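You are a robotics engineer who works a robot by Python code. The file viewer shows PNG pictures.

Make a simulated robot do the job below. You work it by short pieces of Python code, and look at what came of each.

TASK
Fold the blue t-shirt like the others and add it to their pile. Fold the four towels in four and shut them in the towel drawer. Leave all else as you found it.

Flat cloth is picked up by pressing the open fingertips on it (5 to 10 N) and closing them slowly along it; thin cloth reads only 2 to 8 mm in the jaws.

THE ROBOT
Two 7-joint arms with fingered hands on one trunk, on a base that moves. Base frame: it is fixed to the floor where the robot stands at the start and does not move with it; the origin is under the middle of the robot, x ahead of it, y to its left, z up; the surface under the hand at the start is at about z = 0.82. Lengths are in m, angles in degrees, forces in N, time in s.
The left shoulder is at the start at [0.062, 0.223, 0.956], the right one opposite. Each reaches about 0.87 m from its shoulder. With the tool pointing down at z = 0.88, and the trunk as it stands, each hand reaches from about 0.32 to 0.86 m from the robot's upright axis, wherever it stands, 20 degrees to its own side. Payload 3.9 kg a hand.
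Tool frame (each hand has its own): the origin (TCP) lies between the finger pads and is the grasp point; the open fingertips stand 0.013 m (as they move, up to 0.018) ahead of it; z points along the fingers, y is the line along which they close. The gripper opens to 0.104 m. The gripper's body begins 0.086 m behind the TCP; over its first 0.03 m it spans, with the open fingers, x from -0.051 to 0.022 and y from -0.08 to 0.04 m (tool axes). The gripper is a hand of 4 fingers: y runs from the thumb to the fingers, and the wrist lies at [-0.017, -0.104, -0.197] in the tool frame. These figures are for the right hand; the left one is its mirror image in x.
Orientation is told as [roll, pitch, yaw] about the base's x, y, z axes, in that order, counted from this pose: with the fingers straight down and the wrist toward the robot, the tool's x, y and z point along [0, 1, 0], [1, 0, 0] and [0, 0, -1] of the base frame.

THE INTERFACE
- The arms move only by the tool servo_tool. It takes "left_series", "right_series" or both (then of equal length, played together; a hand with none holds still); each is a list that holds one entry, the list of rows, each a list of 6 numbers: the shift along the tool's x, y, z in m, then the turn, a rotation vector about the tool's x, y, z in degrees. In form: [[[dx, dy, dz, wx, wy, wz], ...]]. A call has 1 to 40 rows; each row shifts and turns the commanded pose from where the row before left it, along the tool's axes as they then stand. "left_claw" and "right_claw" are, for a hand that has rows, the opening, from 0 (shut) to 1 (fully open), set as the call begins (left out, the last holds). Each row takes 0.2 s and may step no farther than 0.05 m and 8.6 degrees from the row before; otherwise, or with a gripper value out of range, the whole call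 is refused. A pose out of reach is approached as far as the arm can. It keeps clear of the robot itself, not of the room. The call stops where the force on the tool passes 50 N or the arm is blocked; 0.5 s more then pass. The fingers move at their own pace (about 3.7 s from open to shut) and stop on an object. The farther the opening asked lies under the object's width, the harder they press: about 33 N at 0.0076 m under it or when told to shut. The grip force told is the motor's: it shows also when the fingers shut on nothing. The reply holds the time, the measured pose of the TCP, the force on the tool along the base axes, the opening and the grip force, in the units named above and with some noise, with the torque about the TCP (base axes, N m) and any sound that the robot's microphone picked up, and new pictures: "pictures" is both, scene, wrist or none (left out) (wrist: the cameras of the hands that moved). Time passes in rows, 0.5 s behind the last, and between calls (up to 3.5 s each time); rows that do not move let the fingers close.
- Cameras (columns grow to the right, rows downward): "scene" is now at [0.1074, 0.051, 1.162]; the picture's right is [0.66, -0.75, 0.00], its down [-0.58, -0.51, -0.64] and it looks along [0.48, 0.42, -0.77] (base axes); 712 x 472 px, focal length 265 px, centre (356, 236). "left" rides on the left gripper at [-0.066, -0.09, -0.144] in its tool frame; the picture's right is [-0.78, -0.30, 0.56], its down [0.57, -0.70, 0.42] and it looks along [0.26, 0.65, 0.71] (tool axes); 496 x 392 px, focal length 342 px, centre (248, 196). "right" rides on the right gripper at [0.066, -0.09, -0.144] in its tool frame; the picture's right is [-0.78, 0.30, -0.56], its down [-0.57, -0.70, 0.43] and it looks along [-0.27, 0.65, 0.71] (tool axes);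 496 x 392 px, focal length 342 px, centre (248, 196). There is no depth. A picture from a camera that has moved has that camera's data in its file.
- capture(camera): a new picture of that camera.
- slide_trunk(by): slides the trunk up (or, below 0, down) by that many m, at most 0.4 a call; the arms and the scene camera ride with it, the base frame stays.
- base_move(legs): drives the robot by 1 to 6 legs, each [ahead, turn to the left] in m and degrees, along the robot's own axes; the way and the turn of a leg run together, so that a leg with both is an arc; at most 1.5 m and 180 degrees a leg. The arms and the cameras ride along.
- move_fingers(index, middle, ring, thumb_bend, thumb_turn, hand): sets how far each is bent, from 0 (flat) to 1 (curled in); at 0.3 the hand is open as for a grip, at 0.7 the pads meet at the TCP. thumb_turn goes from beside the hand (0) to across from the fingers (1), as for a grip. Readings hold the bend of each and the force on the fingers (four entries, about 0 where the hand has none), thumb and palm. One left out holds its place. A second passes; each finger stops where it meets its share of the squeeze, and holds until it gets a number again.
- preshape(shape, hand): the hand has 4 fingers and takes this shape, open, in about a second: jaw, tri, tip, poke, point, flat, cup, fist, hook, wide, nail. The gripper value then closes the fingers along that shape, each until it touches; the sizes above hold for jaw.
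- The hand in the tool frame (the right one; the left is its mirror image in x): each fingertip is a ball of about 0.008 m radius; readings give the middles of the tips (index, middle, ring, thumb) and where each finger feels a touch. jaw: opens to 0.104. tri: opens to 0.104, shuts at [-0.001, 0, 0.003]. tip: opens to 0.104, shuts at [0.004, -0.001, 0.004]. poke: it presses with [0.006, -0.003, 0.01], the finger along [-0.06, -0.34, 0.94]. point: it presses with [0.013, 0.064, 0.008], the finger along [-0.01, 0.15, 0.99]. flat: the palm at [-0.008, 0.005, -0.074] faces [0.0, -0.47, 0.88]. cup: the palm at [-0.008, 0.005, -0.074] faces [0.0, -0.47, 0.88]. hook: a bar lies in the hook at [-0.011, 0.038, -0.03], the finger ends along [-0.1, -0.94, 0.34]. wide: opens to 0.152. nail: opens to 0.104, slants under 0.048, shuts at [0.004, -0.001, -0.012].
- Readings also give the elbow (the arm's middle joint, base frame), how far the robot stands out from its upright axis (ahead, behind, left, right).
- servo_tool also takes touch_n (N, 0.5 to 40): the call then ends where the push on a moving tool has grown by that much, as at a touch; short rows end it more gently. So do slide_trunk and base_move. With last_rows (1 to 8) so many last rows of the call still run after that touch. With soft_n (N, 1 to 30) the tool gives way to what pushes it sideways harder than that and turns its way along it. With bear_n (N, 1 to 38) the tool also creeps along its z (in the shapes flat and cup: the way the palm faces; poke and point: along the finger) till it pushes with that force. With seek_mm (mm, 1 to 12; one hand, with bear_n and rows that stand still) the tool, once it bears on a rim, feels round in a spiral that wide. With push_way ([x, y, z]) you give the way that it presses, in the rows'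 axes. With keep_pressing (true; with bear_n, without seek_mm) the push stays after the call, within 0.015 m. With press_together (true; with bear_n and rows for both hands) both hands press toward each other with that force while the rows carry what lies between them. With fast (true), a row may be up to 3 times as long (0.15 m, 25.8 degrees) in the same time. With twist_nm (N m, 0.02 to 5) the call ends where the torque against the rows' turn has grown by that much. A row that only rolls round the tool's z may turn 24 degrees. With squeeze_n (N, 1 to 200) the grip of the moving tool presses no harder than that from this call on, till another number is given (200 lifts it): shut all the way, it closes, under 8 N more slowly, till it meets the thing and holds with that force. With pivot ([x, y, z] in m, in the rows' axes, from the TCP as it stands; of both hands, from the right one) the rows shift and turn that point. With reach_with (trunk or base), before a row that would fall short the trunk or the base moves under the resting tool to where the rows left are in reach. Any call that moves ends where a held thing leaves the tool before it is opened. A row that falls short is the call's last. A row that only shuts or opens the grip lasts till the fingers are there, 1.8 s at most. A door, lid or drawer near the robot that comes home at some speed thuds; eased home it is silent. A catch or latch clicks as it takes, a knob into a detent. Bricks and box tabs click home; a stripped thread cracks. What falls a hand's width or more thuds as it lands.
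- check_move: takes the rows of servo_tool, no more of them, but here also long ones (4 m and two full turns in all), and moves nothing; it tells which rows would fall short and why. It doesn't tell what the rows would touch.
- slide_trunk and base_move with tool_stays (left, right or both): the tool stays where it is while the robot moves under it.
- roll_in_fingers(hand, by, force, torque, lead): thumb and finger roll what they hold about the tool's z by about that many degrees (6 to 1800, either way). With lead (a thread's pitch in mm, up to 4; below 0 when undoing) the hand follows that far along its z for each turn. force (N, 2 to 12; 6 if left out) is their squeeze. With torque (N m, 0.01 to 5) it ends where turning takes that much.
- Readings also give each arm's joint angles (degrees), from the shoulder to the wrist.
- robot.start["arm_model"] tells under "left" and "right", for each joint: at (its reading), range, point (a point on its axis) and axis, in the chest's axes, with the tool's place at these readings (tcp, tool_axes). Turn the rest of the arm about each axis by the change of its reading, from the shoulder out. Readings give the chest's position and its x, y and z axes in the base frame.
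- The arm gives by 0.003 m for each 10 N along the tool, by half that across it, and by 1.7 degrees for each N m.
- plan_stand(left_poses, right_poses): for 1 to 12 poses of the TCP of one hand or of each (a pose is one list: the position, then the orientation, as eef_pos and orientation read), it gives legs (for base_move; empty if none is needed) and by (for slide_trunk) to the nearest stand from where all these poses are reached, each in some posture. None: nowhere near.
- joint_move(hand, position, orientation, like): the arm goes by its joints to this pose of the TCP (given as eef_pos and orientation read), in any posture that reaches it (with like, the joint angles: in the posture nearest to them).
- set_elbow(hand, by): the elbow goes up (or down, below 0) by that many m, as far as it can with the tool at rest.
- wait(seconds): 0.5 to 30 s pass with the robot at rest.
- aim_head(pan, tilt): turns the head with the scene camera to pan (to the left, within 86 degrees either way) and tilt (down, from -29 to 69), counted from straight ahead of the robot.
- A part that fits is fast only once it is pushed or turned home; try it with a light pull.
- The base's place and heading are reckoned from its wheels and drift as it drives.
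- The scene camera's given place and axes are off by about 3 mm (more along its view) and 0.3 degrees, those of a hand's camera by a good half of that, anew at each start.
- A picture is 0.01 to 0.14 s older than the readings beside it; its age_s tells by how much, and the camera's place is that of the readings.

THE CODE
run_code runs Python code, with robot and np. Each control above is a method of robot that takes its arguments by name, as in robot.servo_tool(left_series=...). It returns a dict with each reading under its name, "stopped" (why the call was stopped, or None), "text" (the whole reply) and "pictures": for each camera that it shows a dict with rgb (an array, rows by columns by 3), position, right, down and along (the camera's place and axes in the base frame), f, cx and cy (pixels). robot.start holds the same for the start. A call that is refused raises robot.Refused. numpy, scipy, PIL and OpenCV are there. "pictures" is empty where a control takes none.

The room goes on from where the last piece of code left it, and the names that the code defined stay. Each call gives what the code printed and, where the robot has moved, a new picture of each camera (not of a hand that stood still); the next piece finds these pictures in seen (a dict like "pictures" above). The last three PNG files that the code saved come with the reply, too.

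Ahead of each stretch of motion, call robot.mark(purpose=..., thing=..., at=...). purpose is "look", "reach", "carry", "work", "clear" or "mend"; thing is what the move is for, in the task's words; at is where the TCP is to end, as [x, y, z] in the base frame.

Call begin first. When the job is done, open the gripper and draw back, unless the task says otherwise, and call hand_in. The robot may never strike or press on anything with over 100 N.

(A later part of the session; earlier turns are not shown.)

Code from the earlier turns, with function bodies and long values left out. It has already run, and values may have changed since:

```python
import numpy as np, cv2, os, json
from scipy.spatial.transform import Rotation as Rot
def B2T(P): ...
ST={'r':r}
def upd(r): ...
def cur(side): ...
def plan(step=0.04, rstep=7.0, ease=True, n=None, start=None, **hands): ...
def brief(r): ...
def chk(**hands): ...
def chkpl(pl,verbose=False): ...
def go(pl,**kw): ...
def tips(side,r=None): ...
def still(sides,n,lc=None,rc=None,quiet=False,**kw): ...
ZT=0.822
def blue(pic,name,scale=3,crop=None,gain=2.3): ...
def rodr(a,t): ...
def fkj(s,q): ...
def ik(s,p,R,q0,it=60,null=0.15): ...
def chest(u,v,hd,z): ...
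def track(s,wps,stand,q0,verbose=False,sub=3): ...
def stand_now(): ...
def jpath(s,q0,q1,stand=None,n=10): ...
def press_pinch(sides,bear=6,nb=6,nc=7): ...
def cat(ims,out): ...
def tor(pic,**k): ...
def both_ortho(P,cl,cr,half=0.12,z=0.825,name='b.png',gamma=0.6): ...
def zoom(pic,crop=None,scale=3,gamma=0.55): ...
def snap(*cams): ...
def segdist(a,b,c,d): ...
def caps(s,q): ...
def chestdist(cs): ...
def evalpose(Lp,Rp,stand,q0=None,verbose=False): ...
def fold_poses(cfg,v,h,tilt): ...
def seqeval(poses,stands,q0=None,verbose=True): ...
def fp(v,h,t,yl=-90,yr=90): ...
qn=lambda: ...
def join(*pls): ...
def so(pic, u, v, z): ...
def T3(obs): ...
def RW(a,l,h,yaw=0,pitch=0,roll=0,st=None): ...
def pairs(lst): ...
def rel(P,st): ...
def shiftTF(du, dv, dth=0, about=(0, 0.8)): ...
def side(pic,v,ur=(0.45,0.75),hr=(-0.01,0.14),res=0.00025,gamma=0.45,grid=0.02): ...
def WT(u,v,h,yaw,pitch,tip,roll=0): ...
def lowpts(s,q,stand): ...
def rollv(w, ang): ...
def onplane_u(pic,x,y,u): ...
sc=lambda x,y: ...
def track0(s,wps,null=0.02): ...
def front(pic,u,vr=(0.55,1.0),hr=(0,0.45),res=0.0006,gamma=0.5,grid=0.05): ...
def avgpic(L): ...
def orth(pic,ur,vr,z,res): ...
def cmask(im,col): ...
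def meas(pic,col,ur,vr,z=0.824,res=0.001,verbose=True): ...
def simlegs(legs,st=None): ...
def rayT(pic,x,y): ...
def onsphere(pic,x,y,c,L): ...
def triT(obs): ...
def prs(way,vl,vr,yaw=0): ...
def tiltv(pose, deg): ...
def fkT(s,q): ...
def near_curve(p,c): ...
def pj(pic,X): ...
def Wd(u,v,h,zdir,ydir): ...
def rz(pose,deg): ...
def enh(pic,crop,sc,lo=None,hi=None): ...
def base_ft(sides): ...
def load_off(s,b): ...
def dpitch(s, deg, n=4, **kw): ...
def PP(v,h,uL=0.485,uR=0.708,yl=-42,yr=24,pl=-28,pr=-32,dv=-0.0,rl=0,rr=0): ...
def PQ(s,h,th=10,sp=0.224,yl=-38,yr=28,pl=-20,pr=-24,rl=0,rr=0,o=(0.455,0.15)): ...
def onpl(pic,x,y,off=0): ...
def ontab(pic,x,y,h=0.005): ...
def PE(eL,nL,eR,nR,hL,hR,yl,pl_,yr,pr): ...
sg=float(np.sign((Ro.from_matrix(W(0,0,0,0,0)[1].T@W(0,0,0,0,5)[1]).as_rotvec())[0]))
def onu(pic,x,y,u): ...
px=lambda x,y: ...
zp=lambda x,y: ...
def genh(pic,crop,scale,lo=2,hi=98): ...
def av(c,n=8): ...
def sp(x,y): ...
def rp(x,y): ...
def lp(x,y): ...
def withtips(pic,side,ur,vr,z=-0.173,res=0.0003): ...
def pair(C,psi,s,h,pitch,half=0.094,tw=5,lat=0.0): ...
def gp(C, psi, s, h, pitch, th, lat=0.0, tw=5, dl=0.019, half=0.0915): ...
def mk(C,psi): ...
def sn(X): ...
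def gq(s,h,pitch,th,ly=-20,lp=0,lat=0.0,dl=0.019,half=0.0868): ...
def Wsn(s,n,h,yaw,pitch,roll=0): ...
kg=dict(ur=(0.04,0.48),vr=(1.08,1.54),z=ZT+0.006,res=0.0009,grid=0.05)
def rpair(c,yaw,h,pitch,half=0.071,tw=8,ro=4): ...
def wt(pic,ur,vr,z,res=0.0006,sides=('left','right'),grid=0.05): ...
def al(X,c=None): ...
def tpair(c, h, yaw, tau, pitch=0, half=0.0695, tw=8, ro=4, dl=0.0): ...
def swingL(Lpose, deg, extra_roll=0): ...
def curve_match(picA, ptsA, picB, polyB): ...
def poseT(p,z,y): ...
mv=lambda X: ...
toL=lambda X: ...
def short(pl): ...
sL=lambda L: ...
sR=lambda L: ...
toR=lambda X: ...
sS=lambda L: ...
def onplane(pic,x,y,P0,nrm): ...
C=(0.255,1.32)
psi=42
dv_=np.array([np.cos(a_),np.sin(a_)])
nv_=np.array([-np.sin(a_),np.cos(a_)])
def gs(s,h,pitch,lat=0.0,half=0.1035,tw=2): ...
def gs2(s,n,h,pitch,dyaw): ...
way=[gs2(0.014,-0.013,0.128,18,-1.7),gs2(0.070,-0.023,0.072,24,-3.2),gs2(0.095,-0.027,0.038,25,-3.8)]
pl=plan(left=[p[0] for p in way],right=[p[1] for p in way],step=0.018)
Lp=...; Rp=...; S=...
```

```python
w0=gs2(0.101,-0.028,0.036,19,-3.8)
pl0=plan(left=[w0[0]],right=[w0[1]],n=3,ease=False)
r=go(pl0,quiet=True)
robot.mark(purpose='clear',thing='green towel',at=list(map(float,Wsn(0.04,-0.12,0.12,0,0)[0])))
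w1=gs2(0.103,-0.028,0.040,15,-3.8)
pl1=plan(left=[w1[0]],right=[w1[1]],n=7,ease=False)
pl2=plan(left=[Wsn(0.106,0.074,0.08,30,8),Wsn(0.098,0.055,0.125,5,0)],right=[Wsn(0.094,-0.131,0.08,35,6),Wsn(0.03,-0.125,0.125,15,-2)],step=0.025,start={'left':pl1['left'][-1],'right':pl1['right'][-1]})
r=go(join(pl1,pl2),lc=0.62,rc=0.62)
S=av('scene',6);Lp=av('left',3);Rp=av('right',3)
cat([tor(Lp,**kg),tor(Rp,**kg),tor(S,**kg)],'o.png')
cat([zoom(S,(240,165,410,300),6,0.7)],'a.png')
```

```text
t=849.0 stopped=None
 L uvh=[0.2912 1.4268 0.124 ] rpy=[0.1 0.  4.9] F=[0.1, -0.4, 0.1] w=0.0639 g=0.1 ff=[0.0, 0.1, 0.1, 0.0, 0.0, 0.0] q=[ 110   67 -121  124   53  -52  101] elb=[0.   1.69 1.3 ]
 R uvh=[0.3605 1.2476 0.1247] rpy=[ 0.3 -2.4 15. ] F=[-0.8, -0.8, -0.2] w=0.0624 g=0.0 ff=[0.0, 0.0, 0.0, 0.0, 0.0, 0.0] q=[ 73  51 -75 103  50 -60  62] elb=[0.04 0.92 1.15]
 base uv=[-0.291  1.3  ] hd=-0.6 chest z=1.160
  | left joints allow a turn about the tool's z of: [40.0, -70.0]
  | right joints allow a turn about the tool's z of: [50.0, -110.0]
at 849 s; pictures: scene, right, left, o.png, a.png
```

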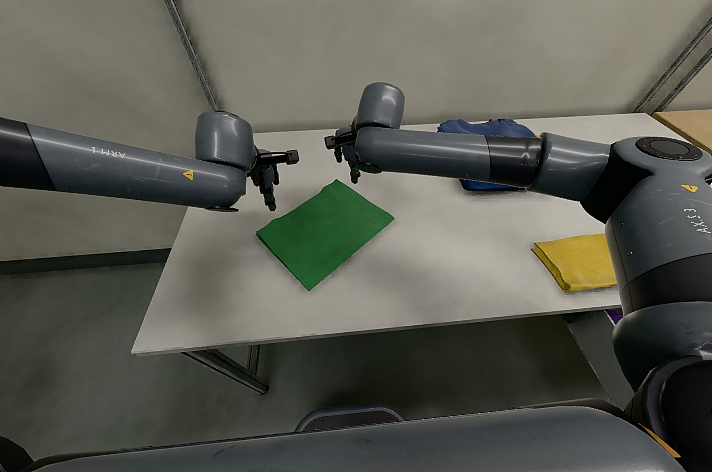

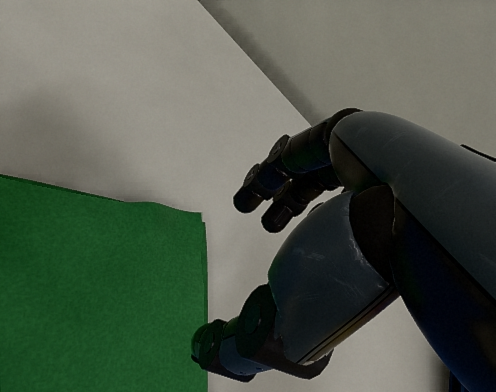

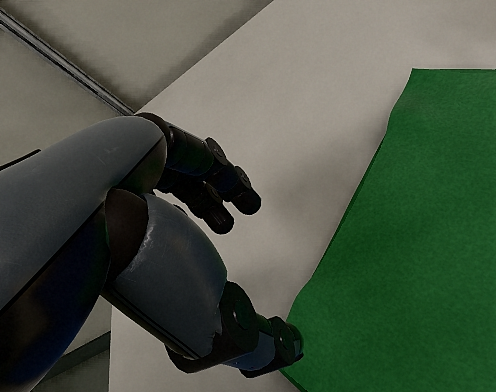

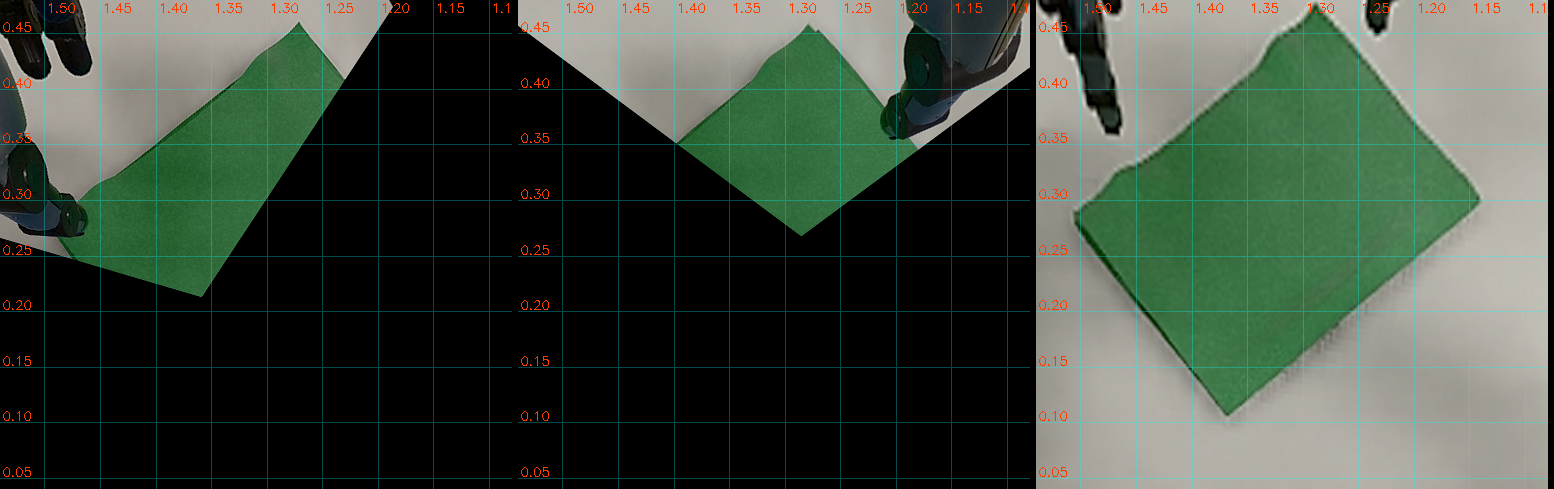

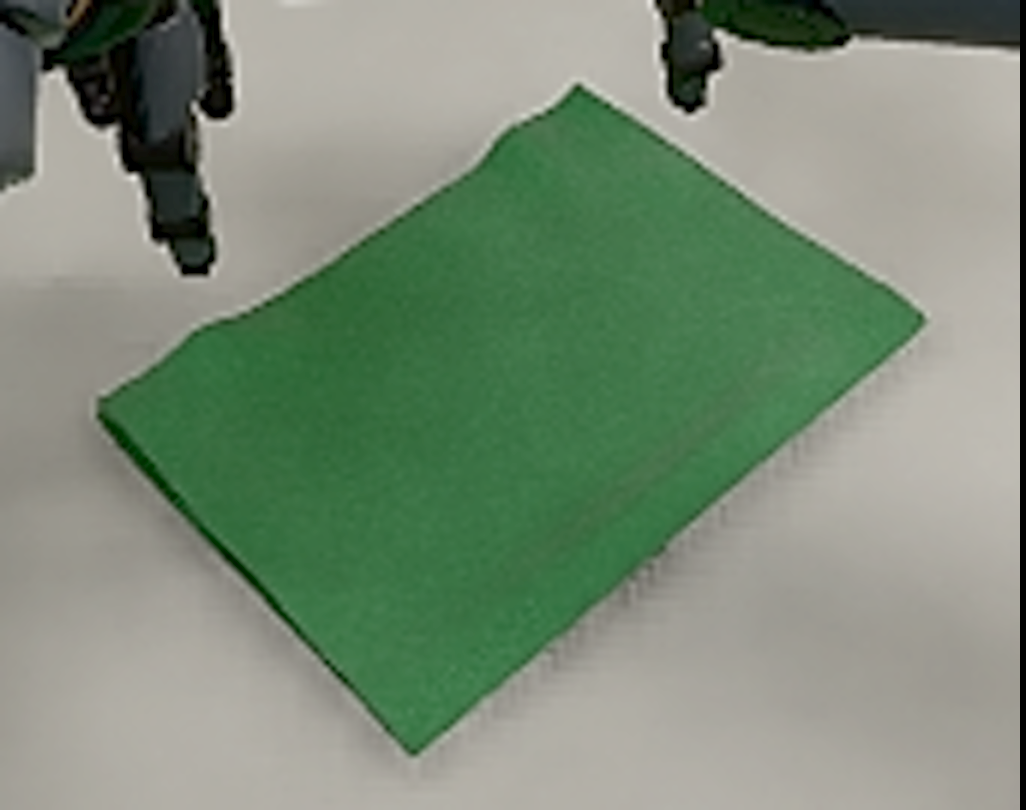

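```python
G=meas(S,'green',(0.05,0.55),(1.05,1.6),z=ZT+0.012)
BRc=(ontab(Lp,412,68,0.011)+ontab(Rp,203,212,0.011))/2;BRs=ontab(S,240+579/6,165+85/6,0.011);off=BRs-BRc
cs=np.array([ontab(S,240+x/6,165+y/6,h)-off for x,y,h in [(98,405,0.01),(579,85,0.011),(927,320,0.014),(413,755,0.008)]])
print(off,cs,cs.mean(0),'sides',np.linalg.norm(np.roll(cs,-1,0)-cs,axis=1).round(3))
ang=np.degrees(np.arctan2(*((cs[0]+cs[1]-cs[2]-cs[3])[1::-1])));ang2=np.degrees(np.arctan2(*((cs[0]+cs[3]-cs[1]-cs[2])[1::-1])))-90;print(ang,ang2)
aG=np.radians((ang+ang2)/2);A_=np.array([np.cos(aG),np.sin(aG)]);L_=np.array([-np.sin(aG),np.cos(aG)])
cG=cs.mean(0)[:2]+0.008*L_;yG=np.degrees(aG)-90
kwp=dict(half=0.073,tw=8,ro=3)
Lt,Rt=rpair(cG,yG,0.06,-2.0,**kwp)
m=rpair(cG+[0.025,0.008],-20,0.11,-2,half=0.088,tw=8,ro=2)
pl=plan(left=[m[0],Lt],right=[m[1],Rt],step=0.03)
if chkpl(pl,True):
    robot.mark(purpose='reach',thing='green towel',at=list(map(float,rpair(cG,yG,0.015,-2)[1][0])))
    r=go(pl,lc=0.6,rc=0.6)
    S=av('scene',4);Lp=av('left',4);Rp=av('right',4)
    cat([wt(Lp,(0.06,0.48),(1.1,1.52),0.01),wt(Rp,(0.06,0.48),(1.1,1.52),0.01)],'o.png')
```

```text
green centroid [0.2862 1.3255] area 0.0658 rect ang 40.1 ext [0.231 0.299] corners FL,FR,NR,NL [[0.285, 1.504], [0.47, 1.289], [0.295, 1.145], [0.106, 1.37]]
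[0.0136  0.01235 0.     ] [[0.2689  1.49205 0.01   ]
 [0.4567  1.27585 0.011  ]
 [0.2793  1.13015 0.014  ]
 [0.092   1.35585 0.008  ]] [0.274225 1.313475 0.01075 ] sides [0.286 0.23  0.293 0.223]
38.50763121126544 40.325748661483544
every row is in reach
t=851.7 stopped=None
 L uvh=[0.3257 1.3664 0.0606] rpy=[ -2.9  -2.  -58.4] F=[-0.2, 0.1, 0.6] w=0.0624 g=0.2 ff=[0.0, 0.0, 0.1, 0.0, 0.1, 0.0] q=[  92   58 -104   98  112  -25  -12] elb=[0.04 1.67 1.23]
 R uvh=[0.212  1.2726 0.0606] rpy=[  2.6  -2.1 -42.8] F=[-1.0, -0.6, -0.3] w=0.0612 g=0.0 ff=[0.0, 0.1, 0.1, 0.0, 0.0, 0.0] q=[  70   36  -83  118   44 -109  136] elb=[0.06 0.98 1.11]
 base uv=[-0.291  1.3  ] hd=-0.6 chest z=1.160
  | left joints allow a turn about the tool's z of: [90.0, 0.0]
  | right joints allow a turn about the tool's z of: [40.0, -110.0]
at 852 s; pictures: scene, right, left, o.png
```

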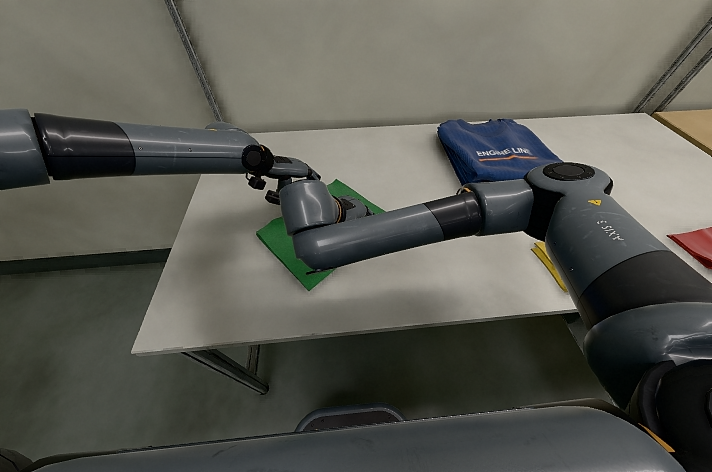

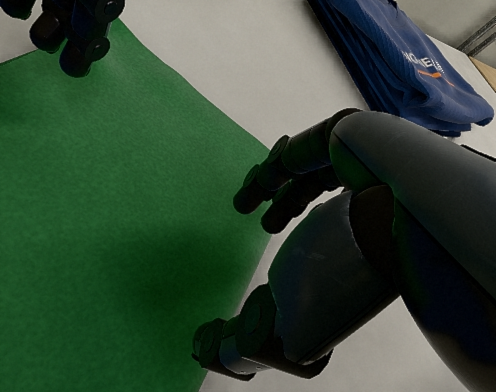

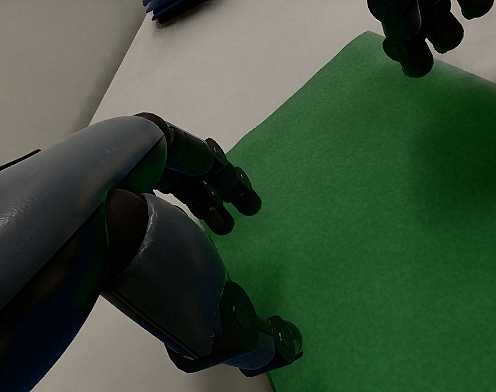

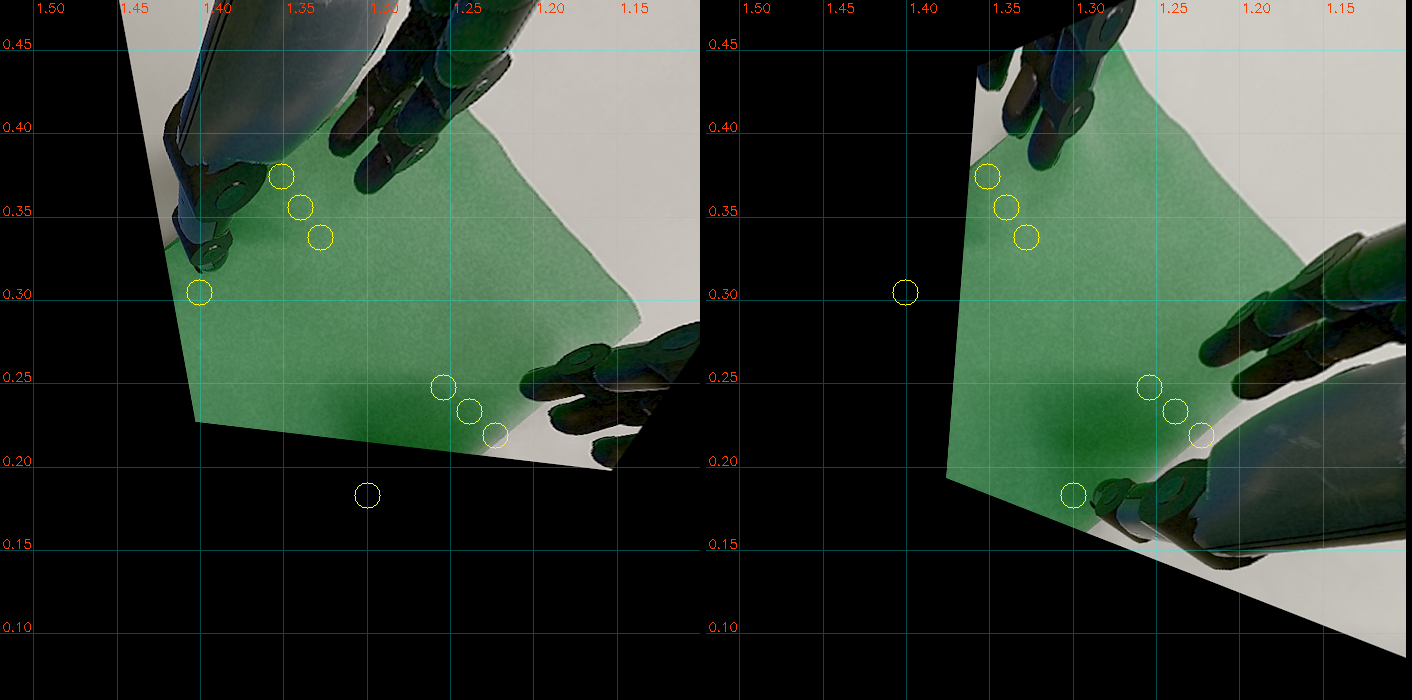

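```python
cG=cG+0.003*A_
b=base_ft(['left','right'])
g=rpair(cG,yG,0.018,-2.0,**kwp)
r=go(plan(left=[g[0]],right=[g[1]],step=0.014),quiet=True)
r=still(['left','right'],5,bear_n=10,quiet=True)
def lo2(s,b):
    r=ST['r'];F=np.array(r[s+'_ft_force'])-b[s][0];T=np.array(r[s+'_wrist_torque'])-b[s][1];R=cur(s)[1];Ft=R.T@F;Tt=R.T@T
    return round(float((Tt[0]+0.011*Ft[1])/Ft[2]),4),round(float(-(Tt[1]-0.011*Ft[0])/Ft[2]),4),Ft.round(1)
brief(r)
for s in ('left','right'): print(s,lo2(s,b),np.round(tips(s)-[0,0,ZT],4)[:,2].tolist())
S0=av('scene',6)
```

```text
t=854.9 stopped=None
 L uvh=[0.3276 1.3668 0.0143] rpy=[ -2.7  -2.  -58.7] F=[-0.7, 1.0, 9.5] w=0.0618 g=0.0 ff=[0.0, 0.0, 0.0, 0.0, 0.1, 0.0] q=[  87   54 -103   94  110  -23  -14] elb=[0.05 1.66 1.2 ]
 R uvh=[0.2158 1.2762 0.0125] rpy=[  3.6  -2.  -42.7] F=[-0.2, -2.1, 11.4] w=0.0633 g=0.1 ff=[0.0, 0.0, 0.1, 0.0, 0.0, 0.0] q=[  70   35  -90  113   41 -102  139] elb=[0.06 0.99 1.1 ]
 base uv=[-0.291  1.3  ] hd=-0.6 chest z=1.159
  | left joints allow a turn about the tool's z of: [70.0, 0.0]
  | right joints allow a turn about the tool's z of: [40.0, -270.0]
left (-0.0253, 0.0039, array([-0.3, -0.7, -8.9])) [0.0122, 0.011, 0.0145, 0.0102]
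right (-0.021, -0.0036, array([  0.1,   2. , -11.7])) [0.01, 0.0105, 0.0125, 0.0074]
at 855 s; pictures: scene, right, left
```

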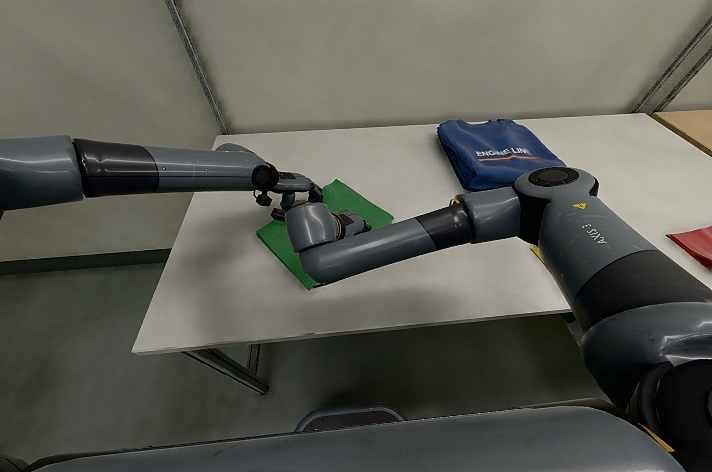

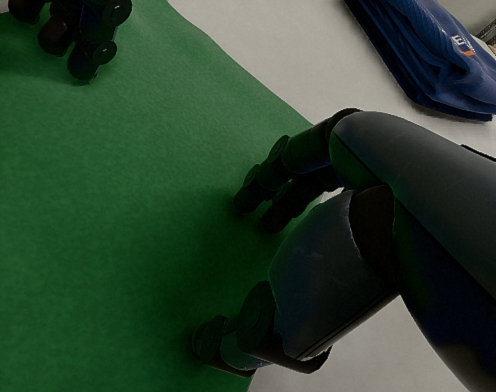

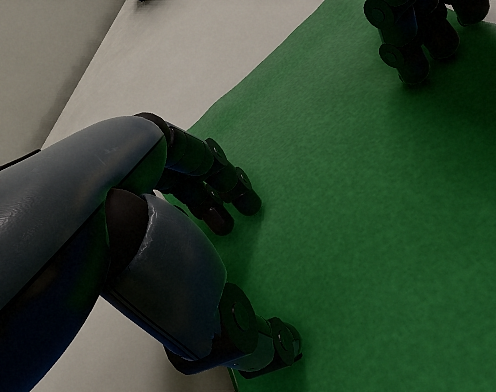

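```python
def tilt2(dl,dr,n=4,**kw):
    a={}
    if dl is not None: a['left_series']=[[[0,0,0,float(sg*dl),0,0]]+[[0]*6]*(n-1)]
    if dr is not None: a['right_series']=[[[0,0,0,float(sg*dr),0,0]]+[[0]*6]*(n-1)]
    return upd(robot.servo_tool(**a,**kw))
r=tilt2(0.9,0.8,bear_n=10)
for s in ('left','right'): print(s,lo2(s,b),load_off(s,b),np.round(tips(s)-[0,0,ZT],4)[:,2].tolist(),r[s+'_orientation'])
```

```text
left (-0.0165, 0.003, array([-0.7, -1.2, -9.4])) (-0.0179, 0.0033, array([-0.7, -1.1, -8.7])) [0.0116, 0.0104, 0.0138, 0.0103] [-2.7, -1.2, -55.0]
right (-0.0093, -0.0004, array([  1.7,   1.4, -10. ])) (-0.0094, 0.0005, array([ 1. ,  0.9, -9.1])) [0.0091, 0.0088, 0.0107, 0.0083] [3.6, -1.5, -39.1]
at 856 s; pictures: scene, right, left
```

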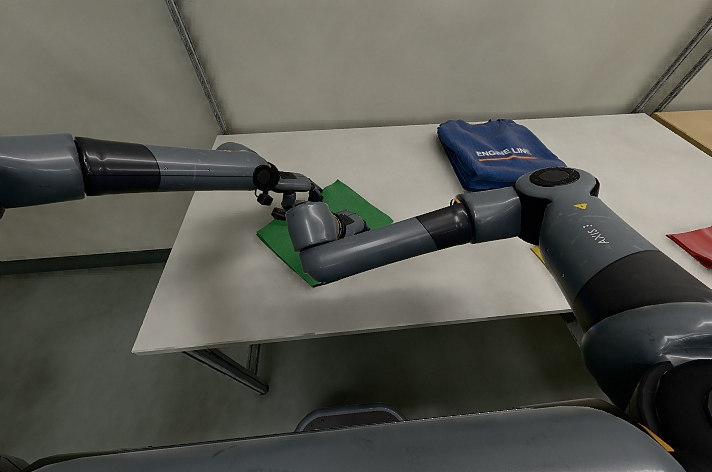

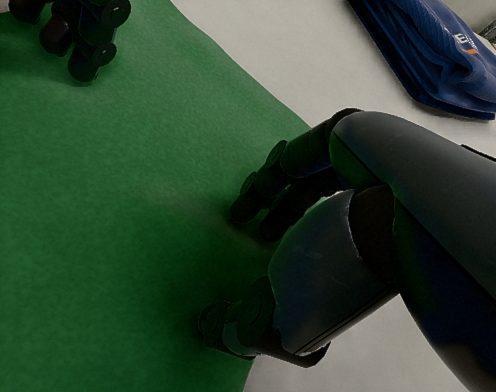

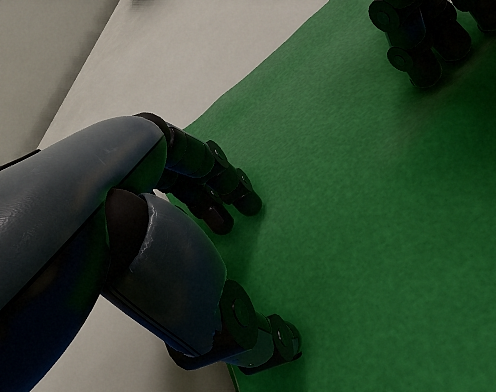

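```python
print(r['left_gripper_width'],r['right_gripper_width'],r['right_fingertips'],r['right_grasp_force'],r['stopped'])
r=tilt2(1.1,0.4,bear_n=10)
for s in ('left','right'): print(s,lo2(s,b),load_off(s,b),np.round(tips(s)-[0,0,ZT],4)[:,2].tolist(),r[s+'_orientation'],r[s+'_gripper_width'],r[s+'_fingertips'])
```

```text
0.0654 0.0474 [[0.0094, 0.0325, 0.0047], [-0.0116, 0.0313, 0.0036], [-0.0329, 0.0273, 0.0002], [0.0006, -0.0306, 0.0032]] 1.4 None
left (-0.0035, 0.0081, array([-1.6,  2.3, -8.3])) (-0.0027, 0.0078, array([-1.5,  1.8, -8.5])) [0.01, 0.0104, 0.0114, 0.0108] [-2.8, -0.7, -55.2] 0.042 [[-0.0095, 0.0285, 0.0043], [0.0109, 0.0277, 0.0029], [0.0315, 0.0244, 0.0009], [0.0005, -0.0265, 0.0024]]
right (-0.0046, 0.0001, array([  2.2,   1. , -10.1])) (-0.0046, 0.0003, array([  2.1,   1. , -10. ])) [0.0088, 0.0093, 0.0105, 0.0081] [3.7, -1.3, -39.1] 0.0471 [[0.0094, 0.0325, 0.0047], [-0.011, 0.0307, 0.0028], [-0.032, 0.0254, 0.0001], [0.0001, -0.0314, 0.0033]]
at 857 s; pictures: scene, left
```

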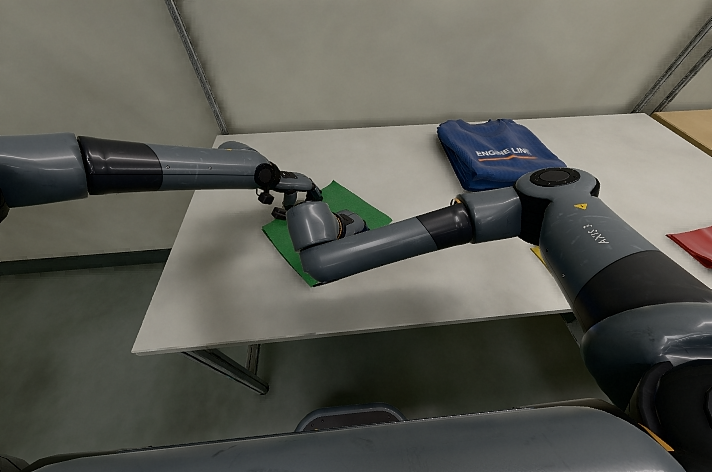

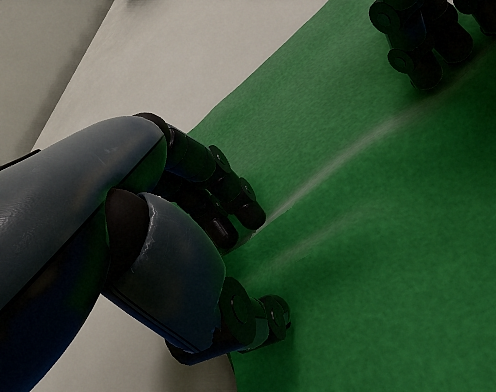

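```python
S1=av('scene',8)
cat([zoom(S0,(245,205,335,300),7,0.6),zoom(S1,(245,205,335,300),7,0.6)],'a.png')
```

```text
at 857 s; pictures: a.png
```

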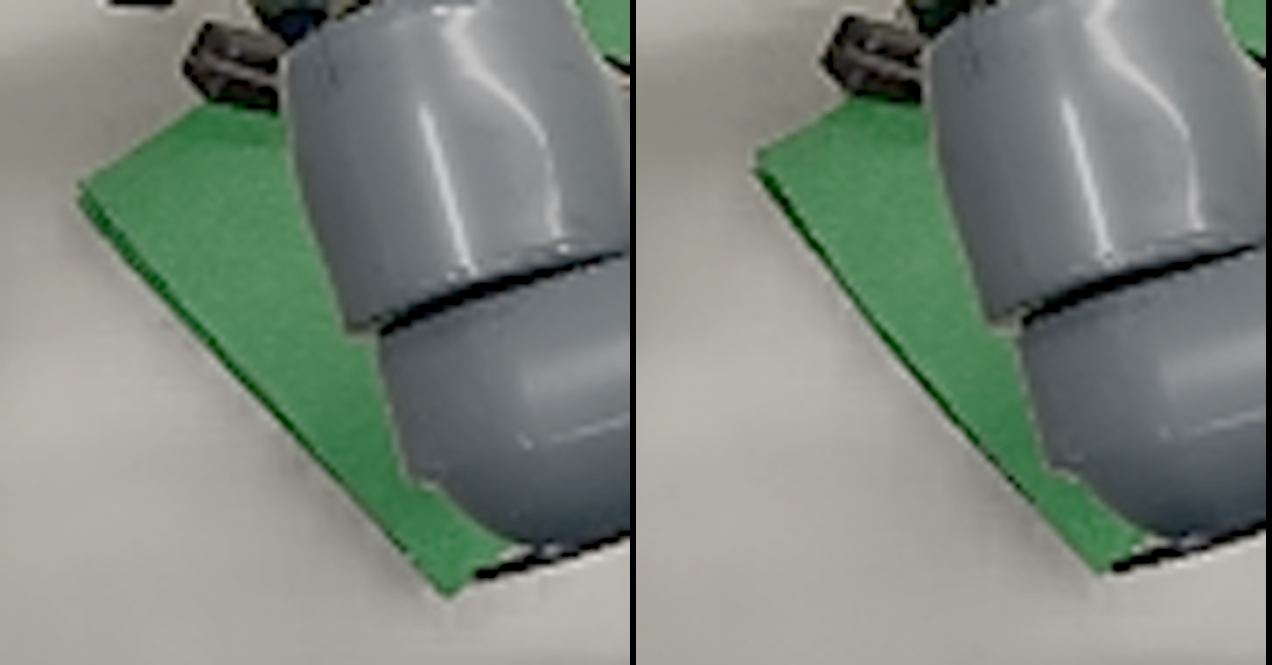

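```python
robot.mark(purpose='work',thing='green towel',at=list(map(float,cur('right')[0])))
r=still(['left','right'],9,lc=0,rc=0,bear_n=10)
for s in ('left','right'):
    t=tips(s);print(s,'thumb-index',np.linalg.norm(t[0]-t[3]).round(4),'thumb-middle',np.linalg.norm(t[1]-t[3]).round(4),lo2(s,b))
S2=av('scene',8);Lp=av('left',3); Rp=av('right',3)
cat([zoom(S1,(245,165,405,300),4.5,0.6),zoom(S2,(245,165,405,300),4.5,0.6)],'a.png')
cat([zoom(Lp,None,1.6,0.5),zoom(Rp,None,1.6,0.5)],'b.png')
```

```text
t=859.8 stopped=None
 L uvh=[0.3279 1.3641 0.0144] rpy=[ -2.7  -0.6 -58.9] F=[-0.9, -3.5, 11.5] w=0.0096 g=32.9 ff=[0.1, 0.0, 0.0, 0.1, 0.1, 0.0] q=[  87   53 -103   93  110  -24  -13] elb=[0.05 1.66 1.2 ]
 R uvh=[0.2179 1.2753 0.0127] rpy=[  3.8  -1.6 -42.8] F=[3.8, -1.4, 11.9] w=0.0129 g=33.0 ff=[0.1, 0.1, 0.0, 0.0, 0.0, 0.0] q=[  70   35  -90  113   41 -102  139] elb=[0.06 0.99 1.1 ]
 base uv=[-0.291  1.3  ] hd=-0.6 chest z=1.159
  | left joints allow a turn about the tool's z of: [70.0, 0.0]
  | right joints allow a turn about the tool's z of: [40.0, -260.0]
left thumb-index 0.0218 thumb-middle 0.023 (0.0014, 0.0013, array([ -3.1,   2.7, -10.7]))
right thumb-index 0.0222 thumb-middle 0.0257 (0.0057, -0.0046, array([  3.2,   4.6, -11.9]))
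at 860 s; pictures: scene, right, left, a.png, b.png
```

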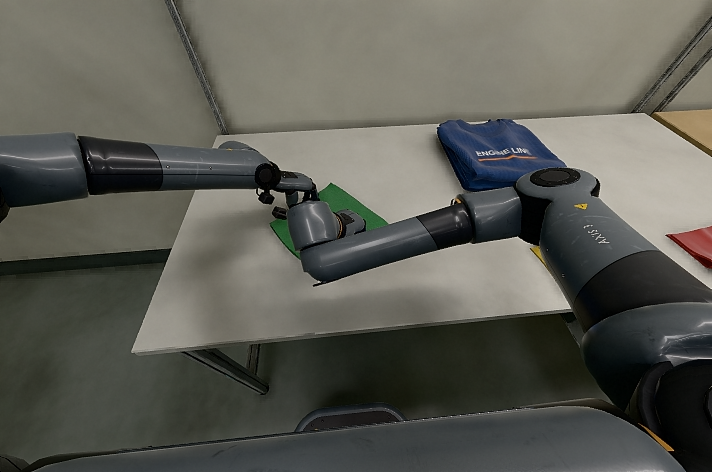

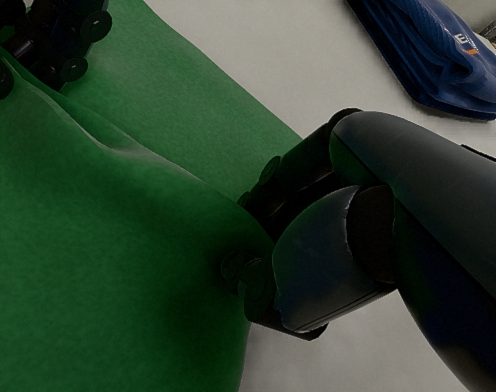

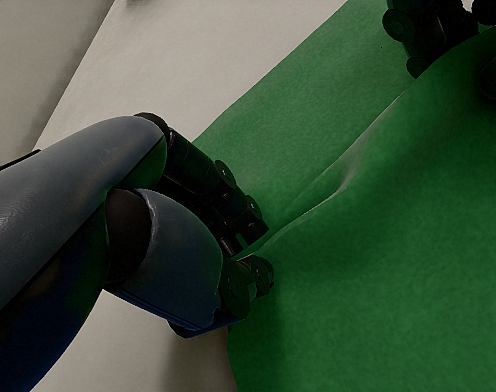

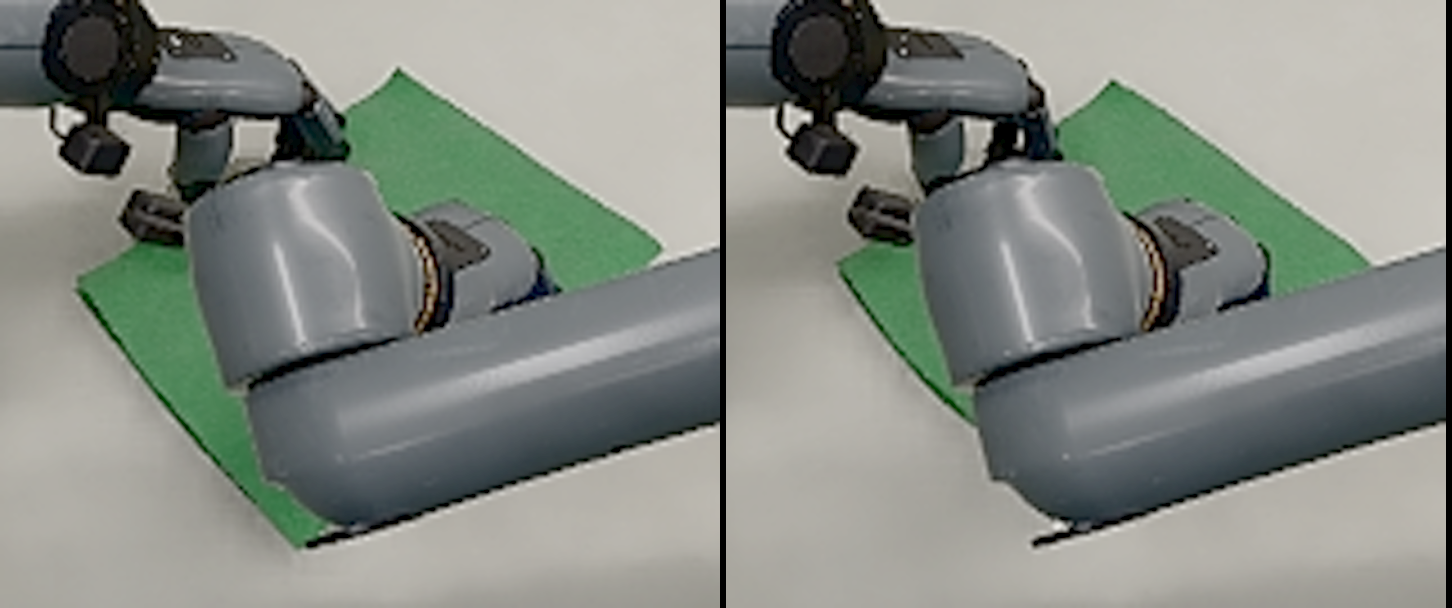

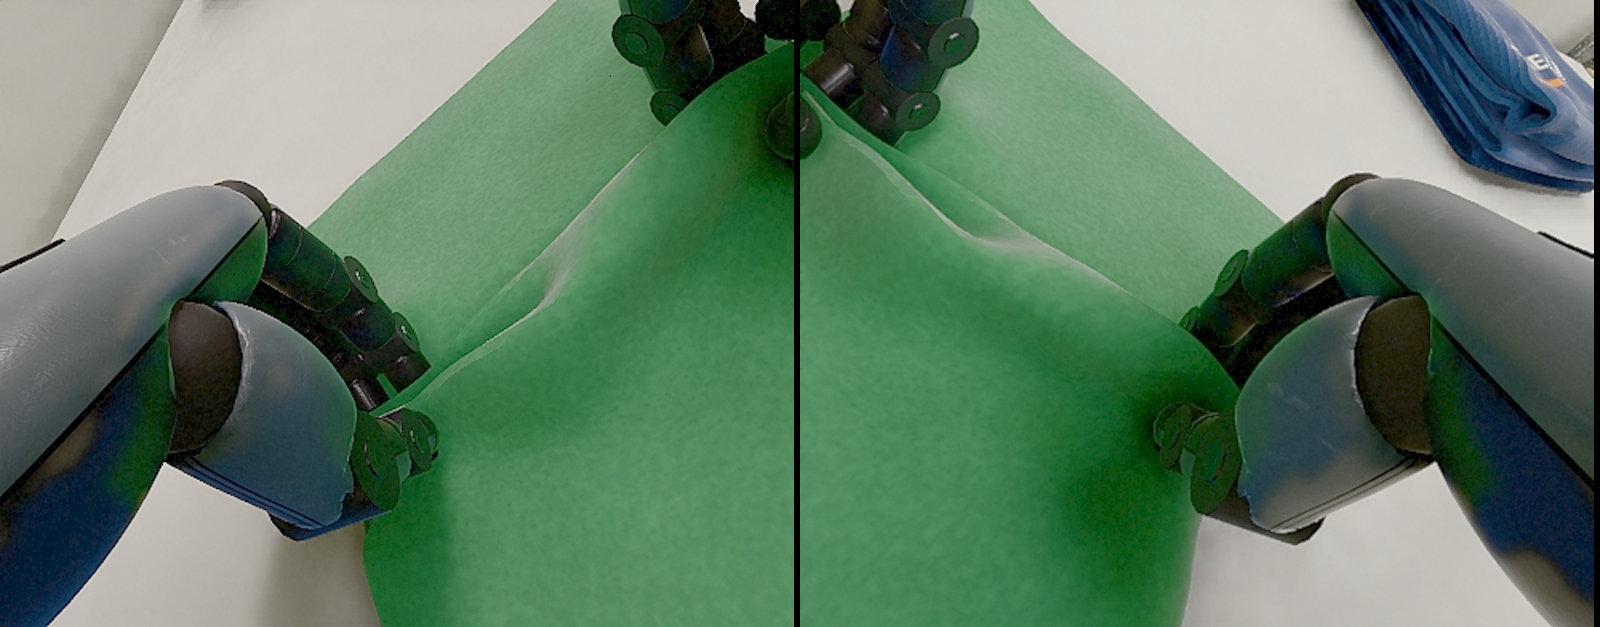

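```python
import linecache
brief(ST['r'])
S=av('scene');Lp=av('left');Rp=av('right')
cat([zoom(S,None,1.5,0.7)],'a.png');cat([zoom(Lp,None,1.5,0.6),zoom(Rp,None,1.5,0.6)],'b.png')
for s in ('left','right'): print(s,tips(s).round(4), Rot.from_matrix(cur(s)[1]).as_euler('xyz',degrees=True))
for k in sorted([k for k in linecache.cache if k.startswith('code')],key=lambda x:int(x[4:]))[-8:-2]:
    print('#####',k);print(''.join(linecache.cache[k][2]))
```

```text
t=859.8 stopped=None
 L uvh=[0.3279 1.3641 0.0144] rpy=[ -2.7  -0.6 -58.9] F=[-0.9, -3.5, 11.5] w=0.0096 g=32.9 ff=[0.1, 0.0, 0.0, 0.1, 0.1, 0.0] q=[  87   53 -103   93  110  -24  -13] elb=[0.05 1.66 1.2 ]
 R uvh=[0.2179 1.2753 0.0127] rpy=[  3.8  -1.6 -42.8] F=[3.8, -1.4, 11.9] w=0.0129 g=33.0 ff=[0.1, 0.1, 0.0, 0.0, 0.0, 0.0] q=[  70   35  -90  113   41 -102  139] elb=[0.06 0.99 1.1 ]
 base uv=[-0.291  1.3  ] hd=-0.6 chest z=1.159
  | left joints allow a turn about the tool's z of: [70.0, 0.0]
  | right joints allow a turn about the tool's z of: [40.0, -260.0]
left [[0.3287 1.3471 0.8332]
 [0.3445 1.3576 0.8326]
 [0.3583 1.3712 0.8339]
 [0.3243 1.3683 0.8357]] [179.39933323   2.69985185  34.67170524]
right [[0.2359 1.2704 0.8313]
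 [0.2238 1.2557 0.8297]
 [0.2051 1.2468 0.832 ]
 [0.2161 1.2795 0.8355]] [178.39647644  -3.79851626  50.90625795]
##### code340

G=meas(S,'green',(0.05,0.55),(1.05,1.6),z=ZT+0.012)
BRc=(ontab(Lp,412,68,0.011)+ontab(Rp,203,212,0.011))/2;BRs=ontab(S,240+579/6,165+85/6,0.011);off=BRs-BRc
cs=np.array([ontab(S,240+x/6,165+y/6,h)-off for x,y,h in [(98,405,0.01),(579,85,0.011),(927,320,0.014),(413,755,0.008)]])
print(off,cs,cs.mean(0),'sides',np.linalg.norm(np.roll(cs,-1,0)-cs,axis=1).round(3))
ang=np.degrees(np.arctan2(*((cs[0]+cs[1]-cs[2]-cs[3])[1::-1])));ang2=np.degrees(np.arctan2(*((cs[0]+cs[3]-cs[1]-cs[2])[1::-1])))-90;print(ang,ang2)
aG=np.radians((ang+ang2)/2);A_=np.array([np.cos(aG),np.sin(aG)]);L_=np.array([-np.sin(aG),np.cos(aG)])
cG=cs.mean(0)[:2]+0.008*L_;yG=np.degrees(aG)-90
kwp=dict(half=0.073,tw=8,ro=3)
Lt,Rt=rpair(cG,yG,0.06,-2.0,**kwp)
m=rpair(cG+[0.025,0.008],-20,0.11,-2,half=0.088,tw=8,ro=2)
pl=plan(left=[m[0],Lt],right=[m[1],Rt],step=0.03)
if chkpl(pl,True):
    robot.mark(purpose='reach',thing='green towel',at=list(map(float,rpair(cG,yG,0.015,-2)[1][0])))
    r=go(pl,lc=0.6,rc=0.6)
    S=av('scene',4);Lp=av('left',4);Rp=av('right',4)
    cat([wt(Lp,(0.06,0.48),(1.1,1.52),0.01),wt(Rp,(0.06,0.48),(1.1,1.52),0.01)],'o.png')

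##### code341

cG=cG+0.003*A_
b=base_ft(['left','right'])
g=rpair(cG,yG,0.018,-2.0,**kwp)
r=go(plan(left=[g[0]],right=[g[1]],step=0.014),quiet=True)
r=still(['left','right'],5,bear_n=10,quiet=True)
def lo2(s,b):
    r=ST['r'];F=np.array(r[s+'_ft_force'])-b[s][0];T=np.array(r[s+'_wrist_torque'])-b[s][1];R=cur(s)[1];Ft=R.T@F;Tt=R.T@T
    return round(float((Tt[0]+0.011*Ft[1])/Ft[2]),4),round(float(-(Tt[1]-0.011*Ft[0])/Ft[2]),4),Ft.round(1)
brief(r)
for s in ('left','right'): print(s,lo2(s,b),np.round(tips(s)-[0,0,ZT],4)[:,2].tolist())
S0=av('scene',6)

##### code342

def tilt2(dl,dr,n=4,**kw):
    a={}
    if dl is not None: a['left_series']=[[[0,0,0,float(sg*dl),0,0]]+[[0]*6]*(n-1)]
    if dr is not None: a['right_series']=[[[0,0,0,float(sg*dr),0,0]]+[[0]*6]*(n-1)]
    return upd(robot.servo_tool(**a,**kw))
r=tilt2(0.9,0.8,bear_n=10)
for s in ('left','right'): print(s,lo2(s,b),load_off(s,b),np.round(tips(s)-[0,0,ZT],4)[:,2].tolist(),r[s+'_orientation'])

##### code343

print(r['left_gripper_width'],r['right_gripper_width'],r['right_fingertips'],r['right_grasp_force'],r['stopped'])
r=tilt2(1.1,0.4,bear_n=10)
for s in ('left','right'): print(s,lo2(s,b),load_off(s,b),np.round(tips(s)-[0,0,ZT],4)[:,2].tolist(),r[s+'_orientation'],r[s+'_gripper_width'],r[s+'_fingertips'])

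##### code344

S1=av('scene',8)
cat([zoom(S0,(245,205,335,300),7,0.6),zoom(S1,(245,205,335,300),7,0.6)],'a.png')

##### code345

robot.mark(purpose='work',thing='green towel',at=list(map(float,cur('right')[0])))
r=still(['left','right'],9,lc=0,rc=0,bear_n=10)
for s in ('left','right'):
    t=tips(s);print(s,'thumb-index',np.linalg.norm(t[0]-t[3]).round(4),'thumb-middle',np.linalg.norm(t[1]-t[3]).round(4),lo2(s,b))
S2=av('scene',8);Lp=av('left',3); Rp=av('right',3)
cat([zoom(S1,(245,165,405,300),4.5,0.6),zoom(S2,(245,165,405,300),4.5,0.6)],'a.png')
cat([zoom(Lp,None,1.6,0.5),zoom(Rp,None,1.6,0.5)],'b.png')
at 860 s; pictures: a.png, b.png
```

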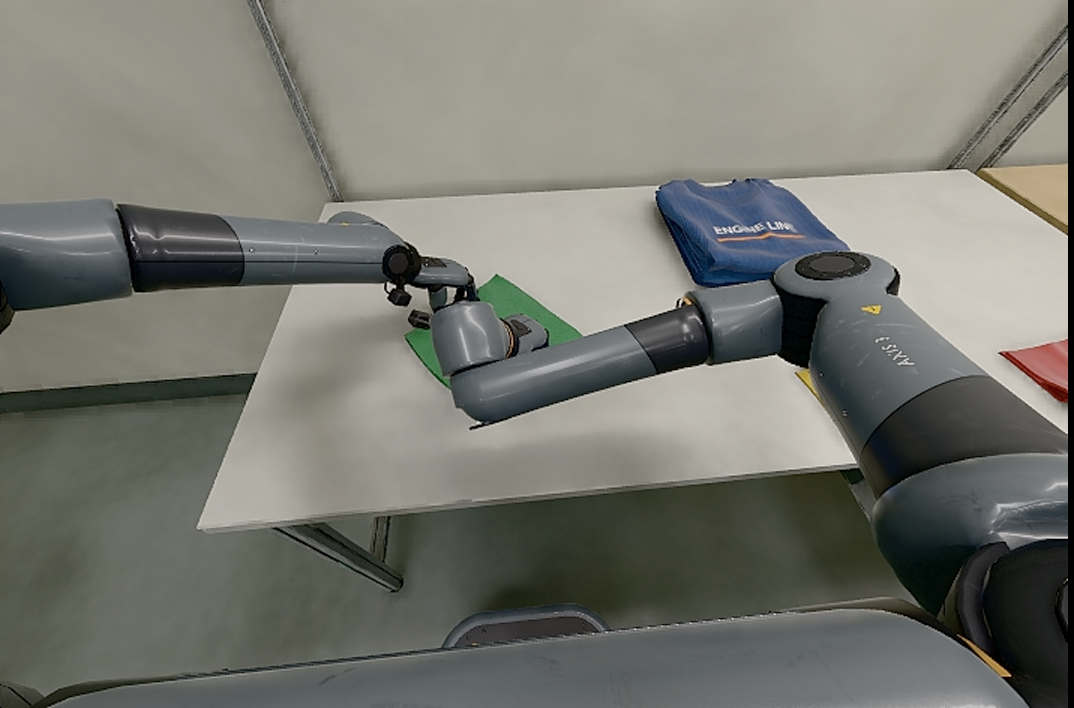

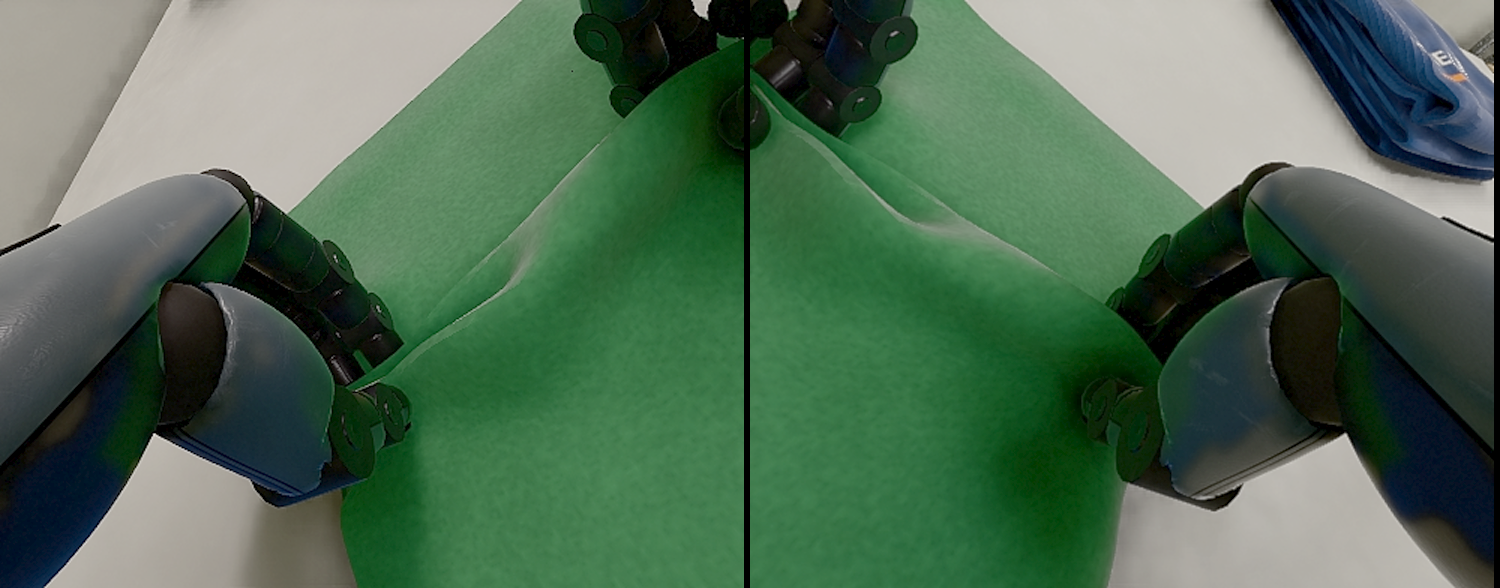

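```python
Lc,Rc=cur('left'),cur('right')
d=(Lc[0]-Rc[0]);d[2]=0;d/=np.linalg.norm(d)
Lt=(Lc[0]+[0,0,0.042]-0.001*d,Lc[1]);Rt=(Rc[0]+[0,0,0.043]+0.001*d,Rc[1])
robot.mark(purpose='carry',thing='green towel',at=list(map(float,Rt[0])))
r=go(plan(left=[Lt],right=[Rt],step=0.012))
for s in ('left','right'):
    t=tips(s);print(s,'thumb-index',np.linalg.norm(t[0]-t[3]).round(4),'thumb-middle',np.linalg.norm(t[1]-t[3]).round(4))
S3=av('scene',8);Lp=av('left',3); Rp=av('right',3)
cat([zoom(S,(245,165,405,300),4.5,0.6),zoom(S3,(245,165,405,300),4.5,0.6)],'a.png')
cat([zoom(Lp,None,1.6,0.5),zoom(Rp,None,1.6,0.5)],'b.png')
```

```text
t=861.5 stopped=None
 L uvh=[0.3271 1.3666 0.0496] rpy=[ -2.9   0.  -58.8] F=[-0.9, -0.9, 0.5] w=0.0054 g=32.8 ff=[0.1, 0.1, 0.0, 0.0, 0.1, 0.0] q=[  90   56 -102   96  110  -28  -11] elb=[0.05 1.66 1.22]
 R uvh=[0.218  1.2768 0.0495] rpy=[  3.3  -0.9 -42.7] F=[0.0, -0.2, -1.1] w=0.0078 g=33.2 ff=[0.1, 0.1, 0.0, 0.0, 0.0, 0.1] q=[  72   36  -85  116   44 -105  137] elb=[0.06 0.99 1.11]
 base uv=[-0.291  1.3  ] hd=-0.6 chest z=1.159
  | left joints allow a turn about the tool's z of: [80.0, 0.0]
  | right joints allow a turn about the tool's z of: [40.0, -110.0]
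left thumb-index 0.023 thumb-middle 0.0227
right thumb-index 0.022 thumb-middle 0.0251
at 862 s; pictures: scene, right, left, a.png, b.png
```

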